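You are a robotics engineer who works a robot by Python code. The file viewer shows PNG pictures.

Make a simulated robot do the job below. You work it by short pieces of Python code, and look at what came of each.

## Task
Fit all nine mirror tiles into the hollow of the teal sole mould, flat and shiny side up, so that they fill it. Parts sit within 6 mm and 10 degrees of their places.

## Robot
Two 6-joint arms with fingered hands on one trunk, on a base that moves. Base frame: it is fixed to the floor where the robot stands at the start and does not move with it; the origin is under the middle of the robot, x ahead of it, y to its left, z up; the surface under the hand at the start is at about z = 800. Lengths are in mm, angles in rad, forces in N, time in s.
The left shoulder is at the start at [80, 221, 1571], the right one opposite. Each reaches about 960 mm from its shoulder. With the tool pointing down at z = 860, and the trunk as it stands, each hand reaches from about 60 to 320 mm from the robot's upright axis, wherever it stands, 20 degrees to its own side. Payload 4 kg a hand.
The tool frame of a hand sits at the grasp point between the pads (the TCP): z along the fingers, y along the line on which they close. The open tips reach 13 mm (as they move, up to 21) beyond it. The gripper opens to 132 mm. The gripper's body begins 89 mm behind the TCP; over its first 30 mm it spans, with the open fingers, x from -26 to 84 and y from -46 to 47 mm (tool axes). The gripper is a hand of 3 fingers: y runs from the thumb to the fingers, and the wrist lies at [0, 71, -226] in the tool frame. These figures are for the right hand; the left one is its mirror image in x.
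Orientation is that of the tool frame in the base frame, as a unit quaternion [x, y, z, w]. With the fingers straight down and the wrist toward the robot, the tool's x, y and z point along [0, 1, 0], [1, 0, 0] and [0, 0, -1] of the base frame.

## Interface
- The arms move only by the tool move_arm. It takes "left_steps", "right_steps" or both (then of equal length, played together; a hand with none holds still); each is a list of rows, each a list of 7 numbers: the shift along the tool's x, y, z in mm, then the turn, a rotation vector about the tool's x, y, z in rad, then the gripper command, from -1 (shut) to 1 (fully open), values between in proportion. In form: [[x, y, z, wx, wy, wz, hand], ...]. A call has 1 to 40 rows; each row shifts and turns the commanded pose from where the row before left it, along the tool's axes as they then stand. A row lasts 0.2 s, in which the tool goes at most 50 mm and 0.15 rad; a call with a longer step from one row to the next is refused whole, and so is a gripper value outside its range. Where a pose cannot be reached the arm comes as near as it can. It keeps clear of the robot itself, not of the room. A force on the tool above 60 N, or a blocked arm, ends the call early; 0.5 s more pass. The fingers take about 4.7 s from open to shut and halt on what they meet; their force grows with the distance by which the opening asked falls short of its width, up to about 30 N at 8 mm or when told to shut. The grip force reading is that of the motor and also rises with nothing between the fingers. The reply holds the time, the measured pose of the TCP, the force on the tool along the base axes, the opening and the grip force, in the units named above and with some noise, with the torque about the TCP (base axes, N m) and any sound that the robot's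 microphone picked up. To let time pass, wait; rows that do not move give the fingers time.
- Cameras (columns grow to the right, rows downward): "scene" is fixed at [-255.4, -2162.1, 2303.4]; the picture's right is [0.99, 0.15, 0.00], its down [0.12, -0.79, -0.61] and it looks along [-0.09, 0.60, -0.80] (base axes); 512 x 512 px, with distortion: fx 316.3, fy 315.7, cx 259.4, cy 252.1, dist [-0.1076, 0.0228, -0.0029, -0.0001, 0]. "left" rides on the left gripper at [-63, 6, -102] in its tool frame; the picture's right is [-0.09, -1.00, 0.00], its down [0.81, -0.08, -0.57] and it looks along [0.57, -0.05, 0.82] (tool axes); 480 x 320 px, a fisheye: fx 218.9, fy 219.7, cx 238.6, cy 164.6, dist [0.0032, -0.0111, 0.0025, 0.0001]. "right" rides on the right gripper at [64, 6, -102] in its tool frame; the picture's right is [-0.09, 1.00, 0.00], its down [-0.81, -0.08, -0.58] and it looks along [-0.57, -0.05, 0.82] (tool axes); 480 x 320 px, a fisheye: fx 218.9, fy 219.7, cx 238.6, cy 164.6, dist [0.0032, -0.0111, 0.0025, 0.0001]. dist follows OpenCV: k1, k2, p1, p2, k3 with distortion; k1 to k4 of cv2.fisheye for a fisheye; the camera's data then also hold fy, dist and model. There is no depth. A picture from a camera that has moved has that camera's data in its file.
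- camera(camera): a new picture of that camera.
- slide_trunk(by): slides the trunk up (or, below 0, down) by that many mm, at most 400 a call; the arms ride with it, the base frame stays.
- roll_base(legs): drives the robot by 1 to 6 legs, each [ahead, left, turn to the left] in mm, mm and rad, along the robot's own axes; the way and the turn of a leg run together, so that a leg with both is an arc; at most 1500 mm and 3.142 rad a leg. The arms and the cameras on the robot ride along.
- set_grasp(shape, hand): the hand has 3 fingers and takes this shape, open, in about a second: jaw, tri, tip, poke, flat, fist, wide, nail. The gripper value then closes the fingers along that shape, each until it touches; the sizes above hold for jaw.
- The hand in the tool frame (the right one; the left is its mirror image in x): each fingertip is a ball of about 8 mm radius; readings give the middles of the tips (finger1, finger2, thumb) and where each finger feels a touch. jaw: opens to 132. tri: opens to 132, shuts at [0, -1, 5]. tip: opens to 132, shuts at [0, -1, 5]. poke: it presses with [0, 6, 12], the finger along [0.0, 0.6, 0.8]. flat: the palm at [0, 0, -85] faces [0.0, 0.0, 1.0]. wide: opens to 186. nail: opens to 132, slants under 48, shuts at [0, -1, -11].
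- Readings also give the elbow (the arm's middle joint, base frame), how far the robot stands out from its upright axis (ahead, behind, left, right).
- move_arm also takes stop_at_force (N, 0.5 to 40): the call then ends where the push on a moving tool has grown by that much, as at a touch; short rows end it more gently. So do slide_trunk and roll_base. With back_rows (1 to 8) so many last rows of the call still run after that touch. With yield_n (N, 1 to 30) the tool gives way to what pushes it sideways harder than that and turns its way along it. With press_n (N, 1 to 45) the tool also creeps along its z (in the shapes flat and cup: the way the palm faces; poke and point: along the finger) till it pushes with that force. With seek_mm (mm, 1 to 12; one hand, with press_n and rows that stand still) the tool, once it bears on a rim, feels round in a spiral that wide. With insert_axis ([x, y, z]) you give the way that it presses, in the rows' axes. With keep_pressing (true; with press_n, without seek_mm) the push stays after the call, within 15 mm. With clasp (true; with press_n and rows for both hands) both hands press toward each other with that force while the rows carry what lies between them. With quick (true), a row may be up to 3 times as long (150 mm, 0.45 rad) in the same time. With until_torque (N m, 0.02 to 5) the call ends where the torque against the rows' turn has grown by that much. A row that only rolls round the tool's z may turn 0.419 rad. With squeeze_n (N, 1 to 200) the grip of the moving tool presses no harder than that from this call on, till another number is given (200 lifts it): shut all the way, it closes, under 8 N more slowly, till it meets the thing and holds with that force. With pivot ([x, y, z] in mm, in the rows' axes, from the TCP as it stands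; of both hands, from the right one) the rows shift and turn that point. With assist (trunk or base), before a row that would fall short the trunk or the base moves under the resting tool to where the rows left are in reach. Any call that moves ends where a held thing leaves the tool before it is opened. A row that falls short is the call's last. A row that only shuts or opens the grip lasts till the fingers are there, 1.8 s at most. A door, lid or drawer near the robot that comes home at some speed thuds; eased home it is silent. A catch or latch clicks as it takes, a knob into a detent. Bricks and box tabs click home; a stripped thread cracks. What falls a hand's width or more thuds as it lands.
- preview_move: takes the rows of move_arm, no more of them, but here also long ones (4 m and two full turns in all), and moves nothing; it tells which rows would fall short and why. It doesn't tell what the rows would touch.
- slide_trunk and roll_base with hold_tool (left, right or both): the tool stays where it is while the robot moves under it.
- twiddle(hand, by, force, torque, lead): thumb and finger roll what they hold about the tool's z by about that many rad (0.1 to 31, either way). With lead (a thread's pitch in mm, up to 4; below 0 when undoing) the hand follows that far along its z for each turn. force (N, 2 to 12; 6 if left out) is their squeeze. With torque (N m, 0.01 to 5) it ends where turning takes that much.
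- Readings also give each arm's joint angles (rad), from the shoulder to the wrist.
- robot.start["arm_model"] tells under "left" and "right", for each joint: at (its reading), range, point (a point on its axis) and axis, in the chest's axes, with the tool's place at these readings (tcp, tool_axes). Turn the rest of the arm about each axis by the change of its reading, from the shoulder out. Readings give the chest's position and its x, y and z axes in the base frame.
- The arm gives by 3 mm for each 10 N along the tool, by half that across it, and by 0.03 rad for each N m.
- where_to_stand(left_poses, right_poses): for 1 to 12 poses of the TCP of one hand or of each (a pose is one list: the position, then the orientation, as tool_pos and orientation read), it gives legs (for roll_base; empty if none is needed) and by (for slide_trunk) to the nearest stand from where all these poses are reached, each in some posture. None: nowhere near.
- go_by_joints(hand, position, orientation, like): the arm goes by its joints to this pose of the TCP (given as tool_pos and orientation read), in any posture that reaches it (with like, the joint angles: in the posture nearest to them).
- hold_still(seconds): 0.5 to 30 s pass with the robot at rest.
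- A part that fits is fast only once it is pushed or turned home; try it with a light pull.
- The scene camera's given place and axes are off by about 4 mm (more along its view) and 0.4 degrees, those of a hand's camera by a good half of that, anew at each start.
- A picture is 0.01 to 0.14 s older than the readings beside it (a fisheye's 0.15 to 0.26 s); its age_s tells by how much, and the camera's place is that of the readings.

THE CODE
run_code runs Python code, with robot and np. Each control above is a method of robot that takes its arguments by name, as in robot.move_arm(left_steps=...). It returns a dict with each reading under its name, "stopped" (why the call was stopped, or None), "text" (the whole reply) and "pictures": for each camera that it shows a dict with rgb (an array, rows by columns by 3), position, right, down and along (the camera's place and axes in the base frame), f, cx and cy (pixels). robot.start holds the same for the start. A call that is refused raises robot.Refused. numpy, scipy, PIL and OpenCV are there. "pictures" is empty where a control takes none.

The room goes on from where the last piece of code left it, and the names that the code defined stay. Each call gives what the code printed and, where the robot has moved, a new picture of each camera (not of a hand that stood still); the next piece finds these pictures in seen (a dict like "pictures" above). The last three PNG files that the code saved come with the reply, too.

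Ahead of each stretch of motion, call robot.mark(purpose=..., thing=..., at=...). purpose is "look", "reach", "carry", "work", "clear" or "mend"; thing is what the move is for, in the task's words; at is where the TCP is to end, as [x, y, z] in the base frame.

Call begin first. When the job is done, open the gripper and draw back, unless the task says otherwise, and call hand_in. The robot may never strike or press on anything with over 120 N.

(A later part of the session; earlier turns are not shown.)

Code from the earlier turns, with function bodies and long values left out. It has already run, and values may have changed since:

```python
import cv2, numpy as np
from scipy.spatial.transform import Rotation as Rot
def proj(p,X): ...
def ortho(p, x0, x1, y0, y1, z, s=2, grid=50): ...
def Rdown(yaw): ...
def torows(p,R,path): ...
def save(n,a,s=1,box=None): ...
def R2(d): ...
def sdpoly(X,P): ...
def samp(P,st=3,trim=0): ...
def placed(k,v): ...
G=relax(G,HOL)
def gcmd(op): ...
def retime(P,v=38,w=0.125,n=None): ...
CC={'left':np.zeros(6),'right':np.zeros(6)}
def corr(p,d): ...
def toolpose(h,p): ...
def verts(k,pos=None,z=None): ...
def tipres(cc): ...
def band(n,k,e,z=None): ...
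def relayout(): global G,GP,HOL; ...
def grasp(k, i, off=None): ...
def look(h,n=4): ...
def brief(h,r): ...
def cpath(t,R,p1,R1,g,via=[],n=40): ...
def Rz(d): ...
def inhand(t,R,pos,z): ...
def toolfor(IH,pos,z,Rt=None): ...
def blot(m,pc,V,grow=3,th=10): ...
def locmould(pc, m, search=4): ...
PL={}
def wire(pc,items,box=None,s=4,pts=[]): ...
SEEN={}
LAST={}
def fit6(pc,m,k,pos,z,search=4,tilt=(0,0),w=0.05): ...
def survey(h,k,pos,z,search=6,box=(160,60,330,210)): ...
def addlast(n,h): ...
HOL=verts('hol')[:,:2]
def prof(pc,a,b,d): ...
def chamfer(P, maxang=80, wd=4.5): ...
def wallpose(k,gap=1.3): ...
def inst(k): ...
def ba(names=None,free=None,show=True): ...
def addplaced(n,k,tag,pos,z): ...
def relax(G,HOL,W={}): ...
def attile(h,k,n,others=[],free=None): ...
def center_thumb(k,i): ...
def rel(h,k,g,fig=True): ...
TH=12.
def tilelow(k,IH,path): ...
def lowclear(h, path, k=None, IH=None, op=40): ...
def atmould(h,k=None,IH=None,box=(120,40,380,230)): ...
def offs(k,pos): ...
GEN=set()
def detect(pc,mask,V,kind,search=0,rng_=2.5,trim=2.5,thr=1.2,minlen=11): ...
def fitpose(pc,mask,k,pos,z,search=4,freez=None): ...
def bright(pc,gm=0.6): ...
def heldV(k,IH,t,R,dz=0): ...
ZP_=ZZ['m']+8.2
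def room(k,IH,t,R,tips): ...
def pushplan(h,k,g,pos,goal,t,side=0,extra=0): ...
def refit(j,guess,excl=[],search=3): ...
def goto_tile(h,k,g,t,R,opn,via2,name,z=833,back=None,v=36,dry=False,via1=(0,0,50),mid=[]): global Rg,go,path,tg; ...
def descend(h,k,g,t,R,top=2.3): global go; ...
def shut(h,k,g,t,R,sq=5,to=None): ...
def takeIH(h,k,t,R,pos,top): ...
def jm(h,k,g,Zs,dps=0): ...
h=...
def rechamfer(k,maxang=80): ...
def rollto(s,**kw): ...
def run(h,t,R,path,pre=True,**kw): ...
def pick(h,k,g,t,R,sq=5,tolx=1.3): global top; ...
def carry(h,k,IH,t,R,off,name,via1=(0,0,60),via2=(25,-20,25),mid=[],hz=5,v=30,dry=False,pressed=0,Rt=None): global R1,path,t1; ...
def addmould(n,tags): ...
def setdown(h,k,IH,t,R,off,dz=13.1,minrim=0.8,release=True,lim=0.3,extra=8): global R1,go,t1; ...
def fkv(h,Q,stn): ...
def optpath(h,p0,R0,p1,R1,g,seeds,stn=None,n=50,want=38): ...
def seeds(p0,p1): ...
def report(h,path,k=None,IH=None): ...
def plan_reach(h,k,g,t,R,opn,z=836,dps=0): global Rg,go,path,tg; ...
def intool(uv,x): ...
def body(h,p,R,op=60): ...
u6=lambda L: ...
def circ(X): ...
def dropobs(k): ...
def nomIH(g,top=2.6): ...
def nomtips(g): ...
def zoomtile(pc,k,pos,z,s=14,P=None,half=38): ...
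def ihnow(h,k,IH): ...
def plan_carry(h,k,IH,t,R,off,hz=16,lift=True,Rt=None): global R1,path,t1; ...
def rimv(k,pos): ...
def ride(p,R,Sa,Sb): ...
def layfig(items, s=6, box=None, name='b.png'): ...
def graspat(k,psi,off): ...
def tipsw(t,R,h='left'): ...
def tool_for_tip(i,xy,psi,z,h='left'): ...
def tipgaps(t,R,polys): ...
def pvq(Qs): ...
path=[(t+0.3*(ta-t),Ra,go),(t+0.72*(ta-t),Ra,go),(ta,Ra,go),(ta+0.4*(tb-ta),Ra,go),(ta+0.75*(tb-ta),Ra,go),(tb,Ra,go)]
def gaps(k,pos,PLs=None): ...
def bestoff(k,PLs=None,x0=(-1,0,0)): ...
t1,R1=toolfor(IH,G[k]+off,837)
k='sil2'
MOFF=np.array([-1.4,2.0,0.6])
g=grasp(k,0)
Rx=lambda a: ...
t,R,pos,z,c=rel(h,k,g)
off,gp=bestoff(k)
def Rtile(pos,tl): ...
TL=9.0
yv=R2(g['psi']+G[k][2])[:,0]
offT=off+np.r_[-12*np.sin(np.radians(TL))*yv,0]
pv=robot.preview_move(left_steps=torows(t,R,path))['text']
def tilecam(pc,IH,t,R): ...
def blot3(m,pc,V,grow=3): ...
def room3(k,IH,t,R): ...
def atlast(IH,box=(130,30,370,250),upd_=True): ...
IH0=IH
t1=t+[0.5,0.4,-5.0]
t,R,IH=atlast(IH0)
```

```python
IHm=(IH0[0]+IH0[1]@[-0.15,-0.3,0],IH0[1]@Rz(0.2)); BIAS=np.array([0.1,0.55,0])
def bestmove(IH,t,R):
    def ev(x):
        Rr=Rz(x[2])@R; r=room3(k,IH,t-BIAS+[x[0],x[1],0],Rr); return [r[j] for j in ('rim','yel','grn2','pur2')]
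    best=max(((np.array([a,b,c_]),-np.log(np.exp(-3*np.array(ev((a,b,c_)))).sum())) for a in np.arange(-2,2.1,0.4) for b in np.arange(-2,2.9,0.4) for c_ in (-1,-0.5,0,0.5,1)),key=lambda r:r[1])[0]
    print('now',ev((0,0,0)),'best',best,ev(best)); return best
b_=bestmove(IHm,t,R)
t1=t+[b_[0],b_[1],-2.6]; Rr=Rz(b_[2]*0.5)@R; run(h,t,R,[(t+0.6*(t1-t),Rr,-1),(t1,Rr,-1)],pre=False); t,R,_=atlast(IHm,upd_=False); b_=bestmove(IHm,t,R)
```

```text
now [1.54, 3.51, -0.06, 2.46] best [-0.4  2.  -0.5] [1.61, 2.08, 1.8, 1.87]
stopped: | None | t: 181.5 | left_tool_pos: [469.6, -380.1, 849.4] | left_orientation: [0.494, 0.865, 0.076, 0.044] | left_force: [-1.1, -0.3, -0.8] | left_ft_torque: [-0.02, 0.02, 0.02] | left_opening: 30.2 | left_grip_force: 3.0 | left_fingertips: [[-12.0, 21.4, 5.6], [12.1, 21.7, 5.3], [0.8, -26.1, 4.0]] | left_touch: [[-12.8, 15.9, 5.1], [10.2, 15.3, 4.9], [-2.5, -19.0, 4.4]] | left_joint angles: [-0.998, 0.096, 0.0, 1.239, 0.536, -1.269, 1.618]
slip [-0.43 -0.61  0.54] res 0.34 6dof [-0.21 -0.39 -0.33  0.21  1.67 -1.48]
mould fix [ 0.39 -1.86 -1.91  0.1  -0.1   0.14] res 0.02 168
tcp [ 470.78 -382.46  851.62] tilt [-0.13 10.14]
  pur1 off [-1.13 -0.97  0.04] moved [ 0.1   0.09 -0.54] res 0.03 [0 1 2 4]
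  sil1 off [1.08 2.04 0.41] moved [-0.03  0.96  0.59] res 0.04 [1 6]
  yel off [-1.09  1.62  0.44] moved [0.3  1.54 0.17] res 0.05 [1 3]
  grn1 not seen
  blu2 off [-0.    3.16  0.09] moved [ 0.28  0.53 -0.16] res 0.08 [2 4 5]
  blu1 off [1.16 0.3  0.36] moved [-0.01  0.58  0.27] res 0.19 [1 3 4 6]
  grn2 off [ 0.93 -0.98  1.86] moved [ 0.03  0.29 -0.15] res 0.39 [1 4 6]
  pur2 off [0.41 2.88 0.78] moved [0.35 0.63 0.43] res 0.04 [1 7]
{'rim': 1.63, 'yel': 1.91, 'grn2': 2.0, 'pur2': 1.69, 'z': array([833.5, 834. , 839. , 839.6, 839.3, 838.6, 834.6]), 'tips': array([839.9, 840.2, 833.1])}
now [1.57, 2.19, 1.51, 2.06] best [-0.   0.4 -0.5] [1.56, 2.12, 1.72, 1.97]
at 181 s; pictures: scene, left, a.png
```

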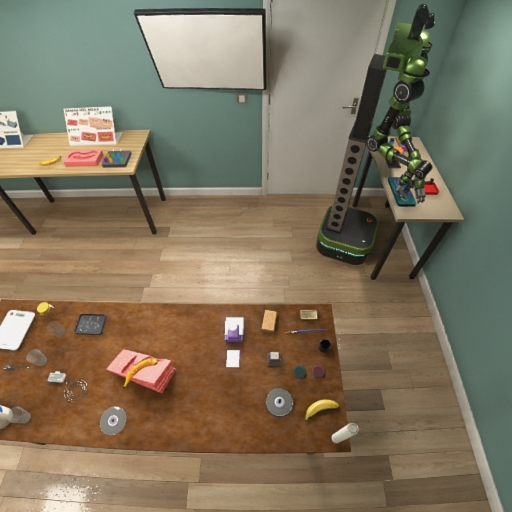

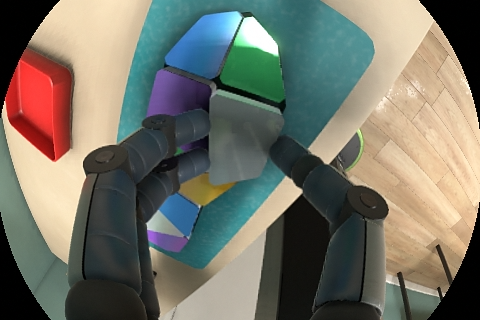

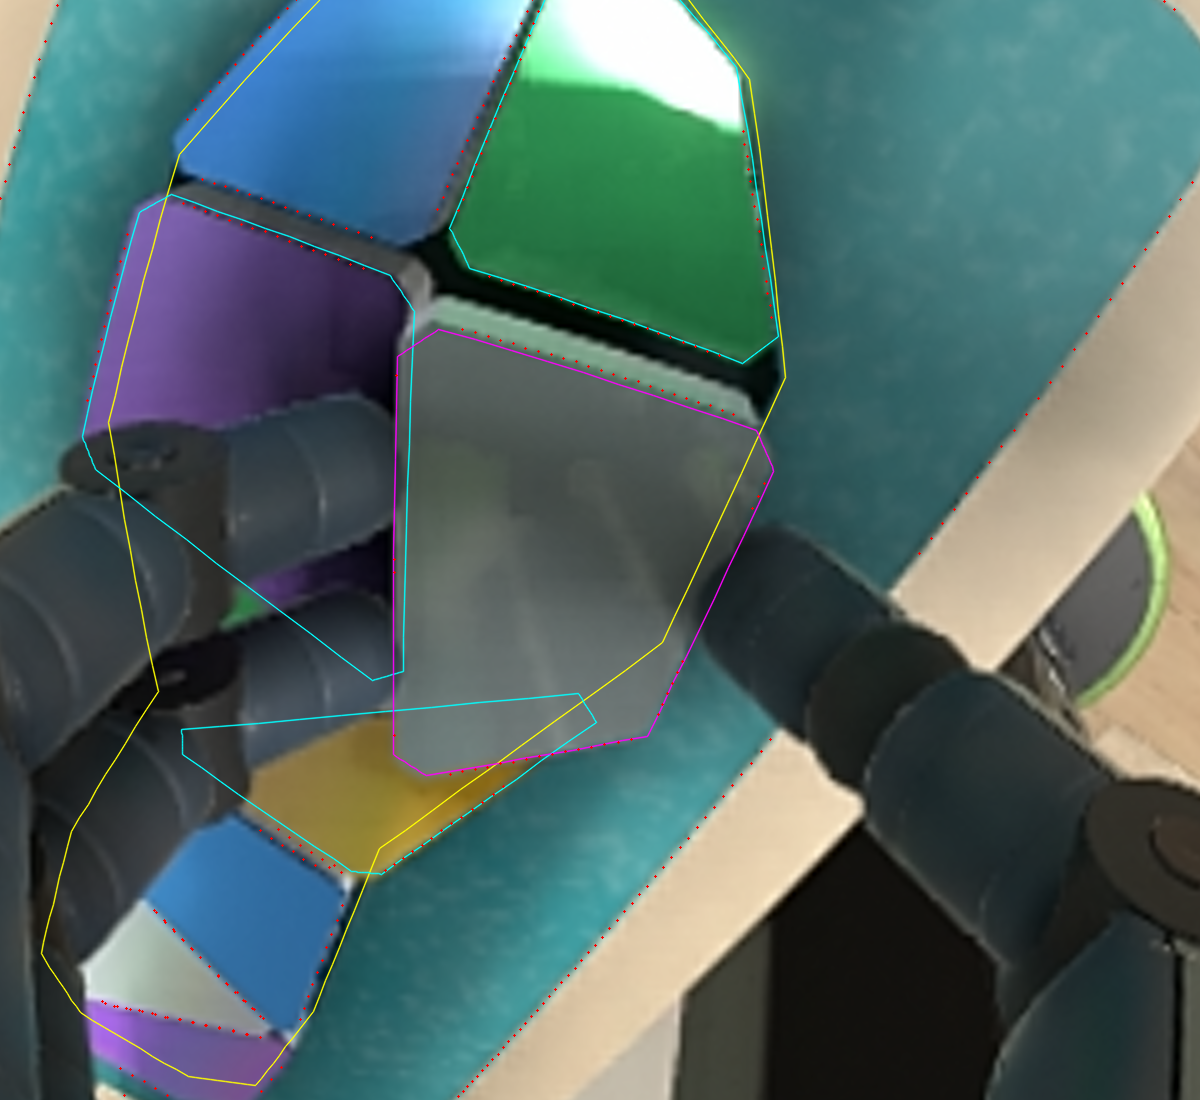

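```python
d_=np.array([0.1,0.2,-7.2]); run(h,t,R,[(t+s*d_,R,-1) for s in (0.35,0.7,1.0)],pre=False,stop_at_force=3.5); t,R,_=atlast(IHm,upd_=False); b_=bestmove(IHm,t,R)
```

```text
stopped: | None | t: 182.5 | left_tool_pos: [470.3, -380.5, 843.2] | left_orientation: [0.494, 0.865, 0.077, 0.044] | left_force: [-1.0, 0.9, 2.2] | left_ft_torque: [-0.02, 0.02, -0.03] | left_opening: 30.3 | left_grip_force: 2.8 | left_fingertips: [[-12.0, 23.0, 6.4], [12.1, 21.7, 5.3], [0.8, -26.1, 4.0]] | left_touch: [[-12.0, 16.1, 4.8], [11.1, 16.3, 5.4], [-1.3, -21.2, 8.1]] | left_joint angles: [-0.995, 0.105, 0.0, 1.208, 0.539, -1.25, 1.602]
slip [-0.44 -0.68  0.57] res 0.36 6dof [-0.18 -0.42 -0.46  0.3   2.18 -1.42]
mould fix [-0.92 -2.1   0.12  0.04 -0.13  0.16] res 0.05 182
tcp [ 471.54 -380.75  844.37] tilt [-0.13 10.13]
  pur1 off [-1.   -1.16 -0.51] moved [ 0.25 -0.12 -1.08] res 0.16 [0 1 2 4]
  sil1 off [1.19 1.9  0.1 ] moved [0.06 0.85 0.27] res 0.05 [1 6]
  yel off [-1.03  1.66  0.25] moved [ 0.35  1.57 -0.01] res 0.11 [1 3]
  grn1 not seen
  blu2 off [ 0.1   3.04 -0.06] moved [ 0.37  0.4  -0.31] res 0.06 [2 4 5]
  blu1 off [1.14 0.25 0.27] moved [-0.04  0.53  0.18] res 0.21 [1 3 4 6]
  grn2 off [ 0.8  -0.82  1.68] moved [-0.09  0.47 -0.33] res 0.39 [1 4 6]
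  pur2 off [0.44 2.84 0.8 ] moved [0.37 0.59 0.45] res 0.03 [1 7]
{'rim': 2.13, 'yel': 1.37, 'grn2': 3.38, 'pur2': 0.17, 'z': array([826.3, 826.7, 831.7, 832.3, 832. , 831.4, 827.4]), 'tips': array([832.2, 833. , 825.8])}
now [2.11, 1.66, 2.89, 0.54] best [-0.4 -1.2 -0.5] [1.92, 2.33, 1.69, 1.59]
at 182 s; pictures: scene, left, a.png
```

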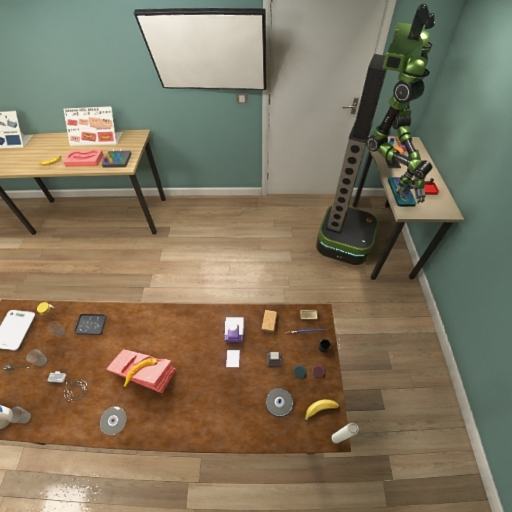

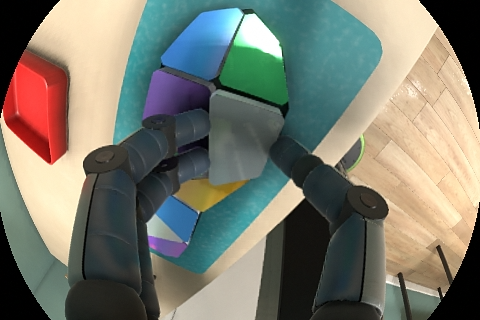

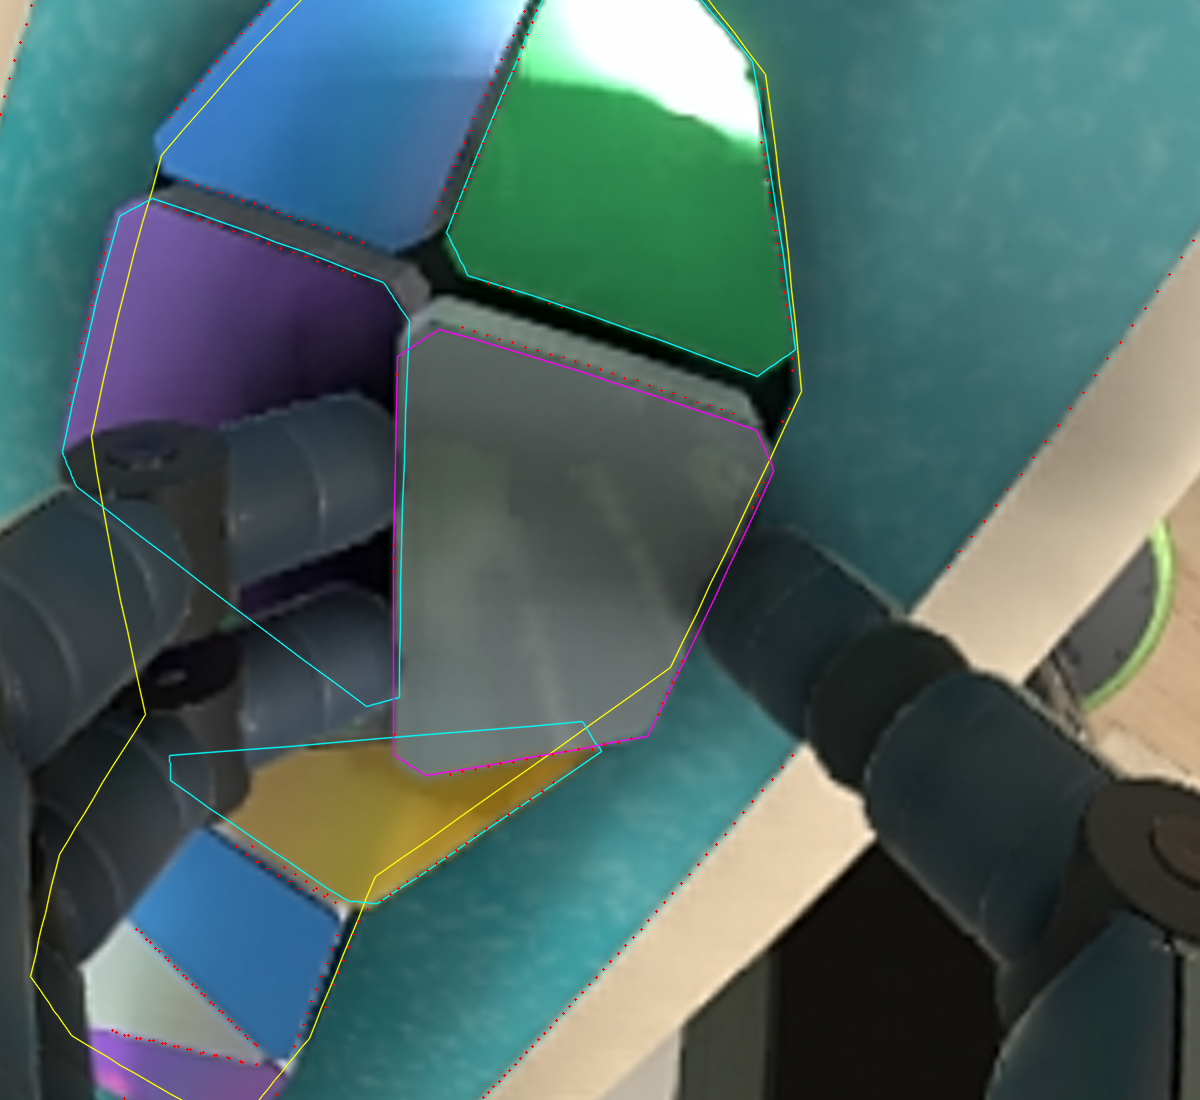

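```python
go=gcmd(42); run(h,t,R,[(t,R,go)],pre=False)
t,R,pos,z=survey(h,k,G[k]+[1,1,0.5],ZP_,3,(150,50,330,220))
```

```text
stopped: | None | t: 183.9 | left_tool_pos: [471.6, -380.3, 843.5] | left_orientation: [0.494, 0.865, 0.076, 0.045] | left_force: [1.0, 0.6, 3.1] | left_mean force: [0.52, 0.84, 2.06] | left_ft_torque: [-0.01, 0.06, 0.0] | left_opening: 41.8 | left_grip_force: 0.0 | left_fingertips: [[-12.8, 27.1, 5.9], [12.4, 28.8, 5.6], [0.0, -32.1, 3.9]] | left_touch: [-, -, [-0.2, -33.6, 14.0]] | left_joint angles: [-0.995, 0.105, 0.0, 1.208, 0.541, -1.251, 1.6]
mould fix [-1.03 -2.32 -0.33  0.07 -0.06 -0.07] res 0.08 195
tcp [ 472.93 -381.26  844.18] [ 470.53 -380.24  845.06]
6dof [ 473.98 -386.28  833.68   59.92    0.08   -1.67] off [2.34 0.32] 0.5 0.18 corner z [833.3 833.5 834.4 834.5 833.8 833.6 833.1]
flat [ 474.05 -386.09   60.07] 833.4 off [2.41 0.51] 0.6 0.24 to rim [ -3.5  -6.5 -35.  -34.2 -22.9 -17.9  -3.3]
at 184 s; pictures: scene, left, a.png
```

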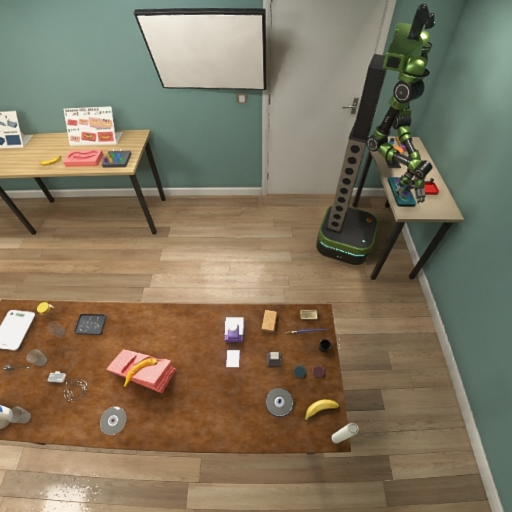

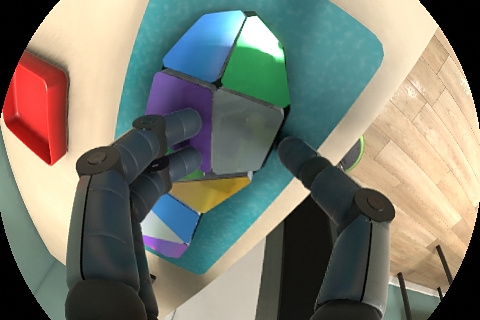

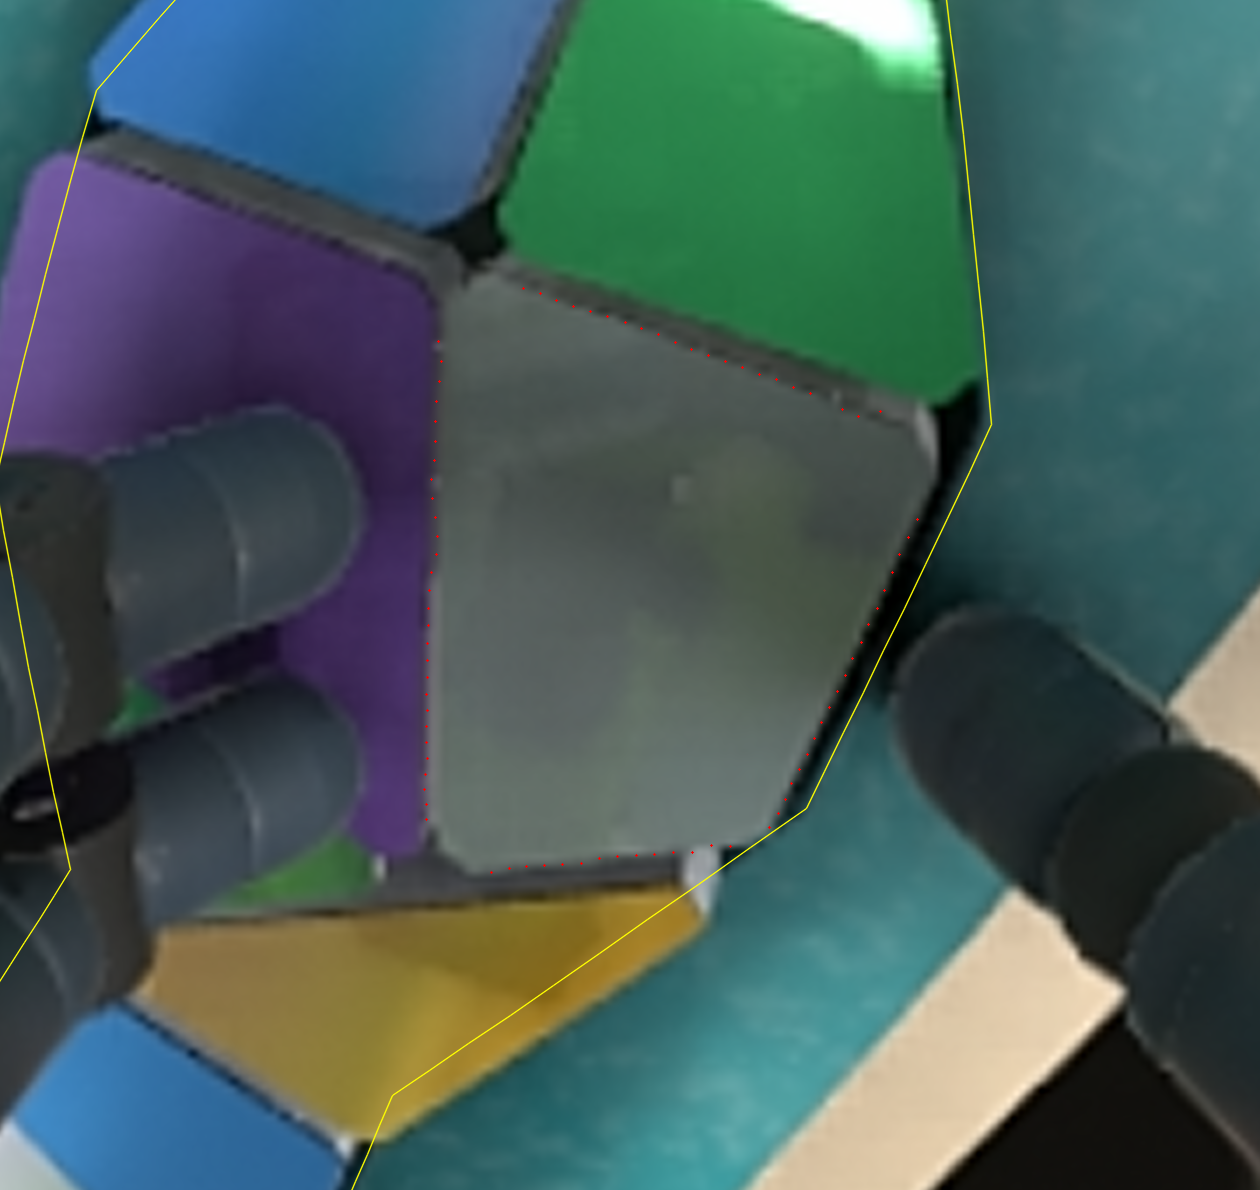

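```python
PL[k]=pos; tw=t+MOFF; te=np.array([490,-335,965.]); Re=Rdown(22)
path=[(tw+[0,0,4],R,go)]+retime(cpath(tw+[0,0,4],R,te,Re,gcmd(75),via=[tw+[0,0,70]]),v=36,w=0.12); report(h,path)
robot.mark(purpose='clear',thing='teal sole mould',at=[float(v) for v in te])
run(h,tw,R,path); t,R,_=atmould(h,None,None,(140,10,340,230))
```

```text
6 margin 0.26 err 0.05 elbow 1.21 dq 0.13 end q [-0.78 -0.02  1.68  0.7  -1.75  1.5 ] {} [4, 21, 52, 78, 105, 118]
[[ 472.  479.  490.]
 [-379. -361. -335.]
 [ 865.  926.  965.]
 [   8.    2.    0.]]
stopped: | None | t: 185.8 | left_tool_pos: [487.9, -337.9, 962.6] | left_orientation: [0.56, 0.829, -0.003, -0.001] | left_force: [-0.5, -0.3, -0.5] | left_ft_torque: [-0.01, 0.0, -0.05] | left_opening: 75.0 | left_grip_force: 0.1 | left_fingertips: [[-12.1, 45.9, 4.8], [11.6, 45.6, 6.5], [0.2, -46.5, 3.7]] | left_joint angles: [-0.798, -0.017, 0.0, 1.677, 0.703, -1.738, 1.506]
mould fix [-2.04 -3.14 -0.96  0.01 -0.02 -0.1 ] res 0.13 173
tcp [ 491.2  -339.67  962.16] tilt [-0.02 -0.24]
  pur1 off goal [-1.19 -0.82  0.57] moved [ 0.02  0.25 -0.  ] res 0.19 n 34 [0 1 2 4 5]
  sil1 off goal [0.54 2.24 0.45] moved [-0.58  1.15  0.63] res 0.19 n 40 [1 4 6]
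  yel off goal [-2.2  -3.53  0.42] moved [-0.81 -3.6   0.16] res 0.13 n 33 [3 5]
  grn1 off goal [ 0.4   2.44 -0.25] moved [-0.51  1.02 -0.71] res 0.38 n 25 [1 3 5]
  blu2 off goal [-0.29  3.56 -0.06] moved [-0.02  0.92 -0.3 ] res 0.18 n 46 [1 2 4 5]
  blu1 off goal [-0.14  2.35 -8.97] moved [-1.52  3.   -9.06] res 1.04 n 19 [1 4 6]
  grn2 off goal [ 1.17 -0.4   4.45] moved [0.08 0.64 2.44] res 0.63 n 33 [1 2 4 6]
  pur2 off goal [0.64 2.73 0.52] moved [0.6  0.47 0.17] res 0.15 n 32 [1 3 5]
  sil2 off goal [2.4  0.56 0.75] moved [0.04 0.04 0.11] res 0.03 n 20 [5 6]
at 186 s; pictures: scene, left, a.png
```

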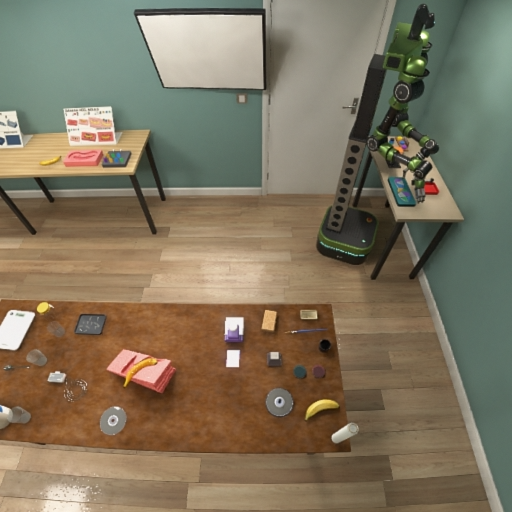

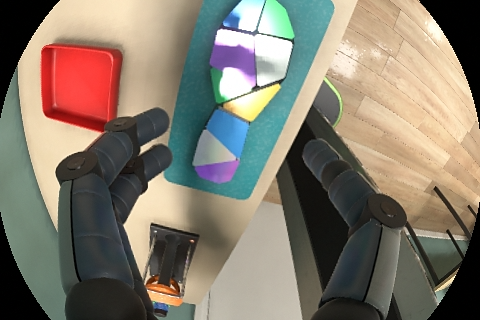

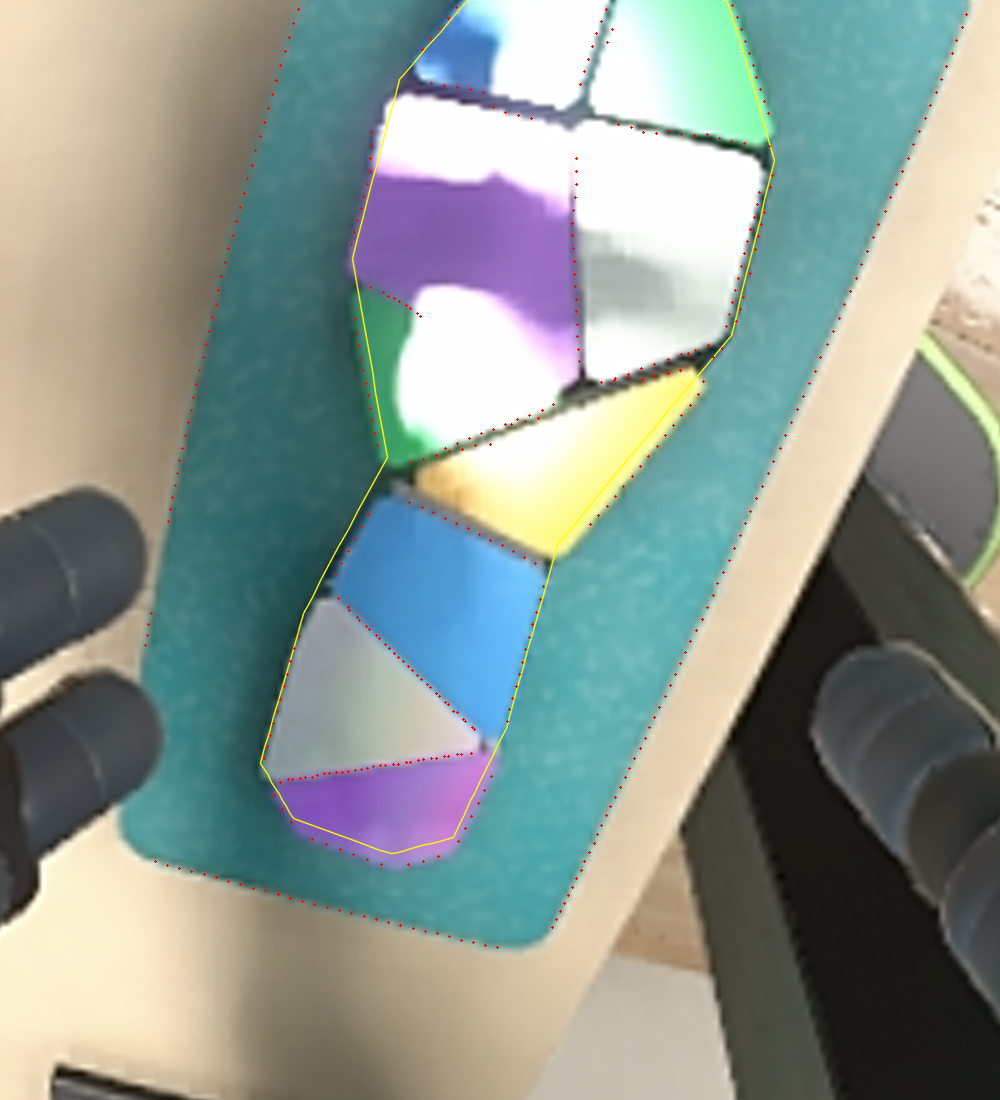

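```python
ims=[]
for hh in ('left','right'):
    p,pc,m,t_,R_=look(hh,6); m2=m.copy()
    for j in PL: blot(m2,pc,verts(j,PL[j],ZP_))
    d,ob=locmould(pc,m2); pc=corr(corr(p,d),CC[hh]); s=4; x0,x1,y0,y1=425,560,-455,-190
    o=ortho(pc,x0,x1,y0,y1,ZP_,s,50)
    for j in PL: P=placed(j,PL[j]); cv2.polylines(o,[np.c_[(P[:,0]-x0)*s,(y1-P[:,1])*s].round().astype(np.int32)],True,(255,0,0),1)
    ims.append(o)
    if hh=='right':
        uv=proj(pc,verts('out')); a=np.clip(uv.min(0)-8,0,None).astype(int); b=(uv.max(0)+8).astype(int); pb=dict(pc); pb['rgb']=255*(pc['rgb']/255)**0.75
        save('b.png',wire(pb,[],(a[0],a[1],b[0],b[1]),8,[]))
save('a.png',np.hstack(ims)); print({j:offs(j,PL[j]).round(1) for j in PL})
r=robot.camera(camera='scene'); save('c.png',cv2.resize(r['pictures']['scene']['rgb'][110:240,350:480],None,fx=7,fy=7,interpolation=cv2.INTER_CUBIC))
```

```text
mould fix [-2.05 -3.09 -0.95  0.02 -0.02 -0.1 ] res 0.15 174
mould fix [-0.45 -3.69 -0.86  0.06 -0.09  0.16] res 0.05 110
{'pur1': array([-1.2, -1.1,  0.6]), 'sil1': array([ 1.1,  1. , -0.2]), 'yel': array([-1.4,  0.1,  0.3]), 'grn1': array([0.9, 1.3, 0.5]), 'blu2': array([-0.3,  2.6,  0.2]), 'blu1': array([ 1.2, -0.3,  0.1]), 'grn2': array([ 0.9, -1.3,  2. ]), 'pur2': array([0. , 2.3, 0.3]), 'sil2': array([2.4, 0.5, 0.6])}
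at 186 s; pictures: b.png, a.png, c.png
```

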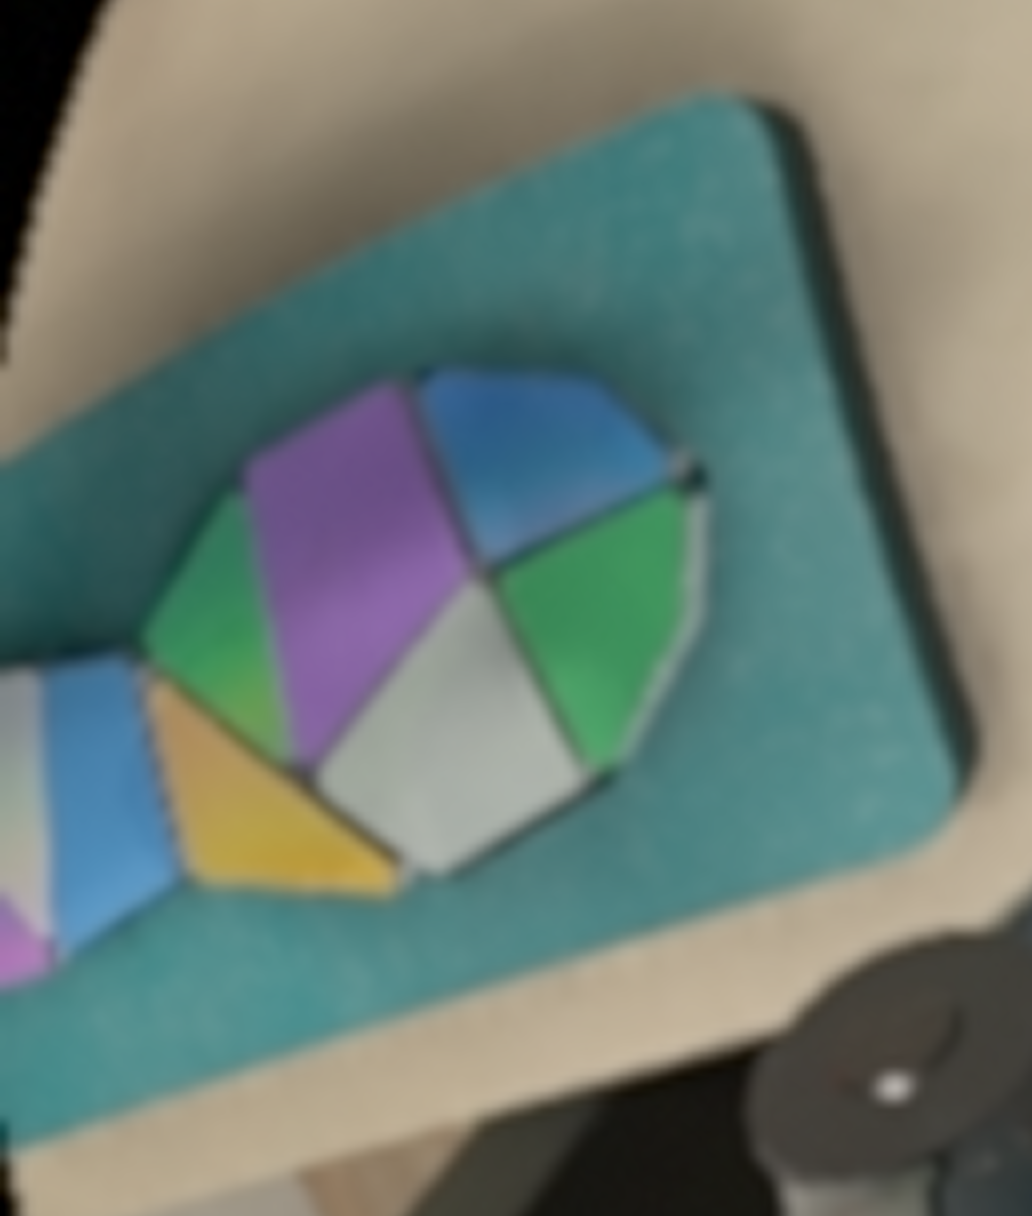

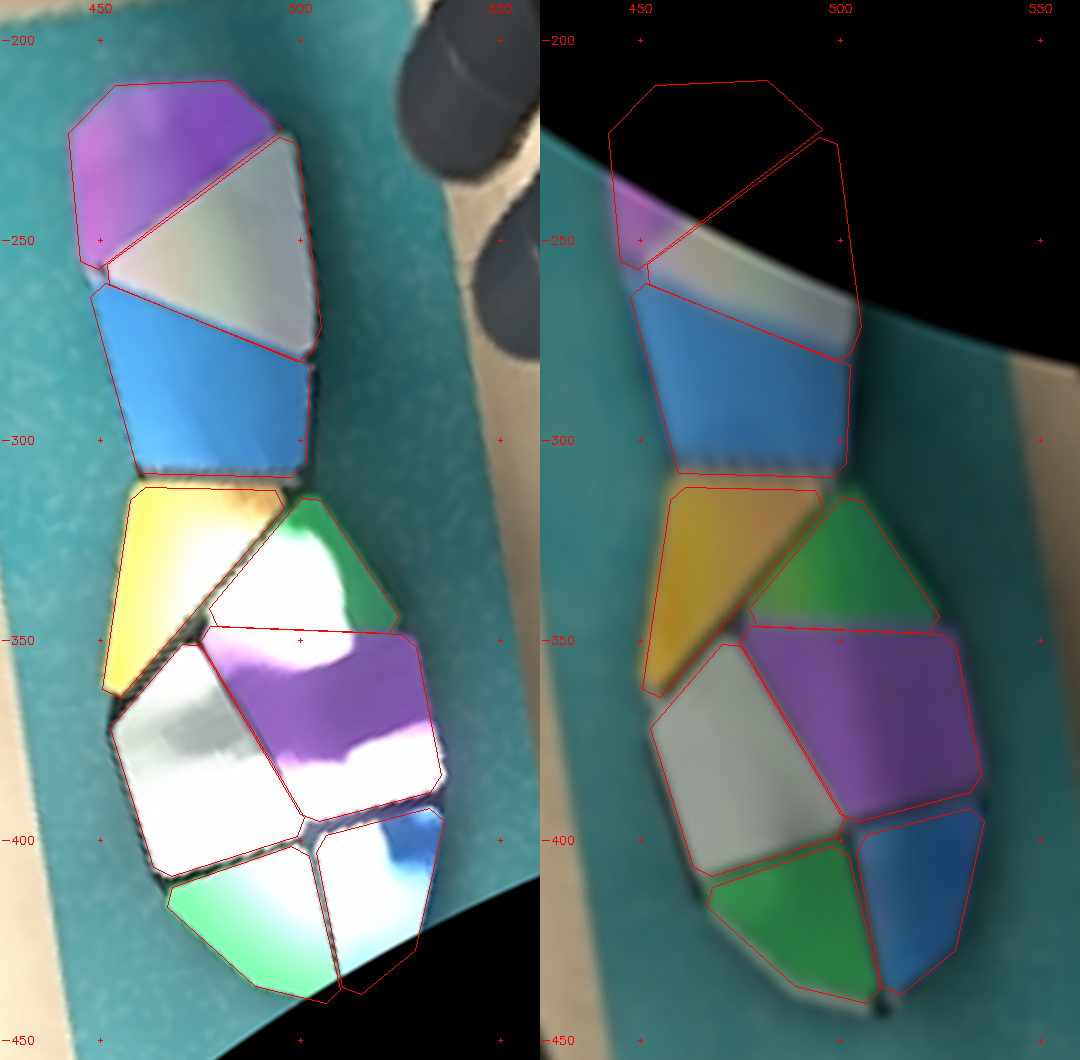

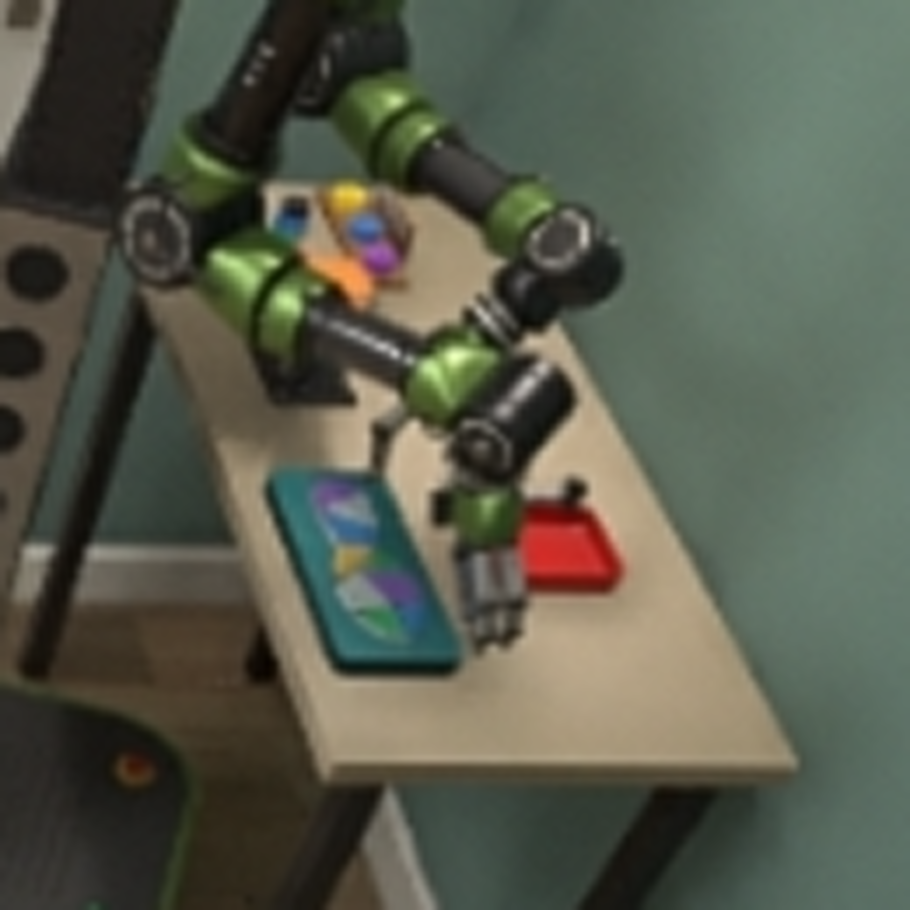

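Request:
hand_in()

```text
Handed in.
```

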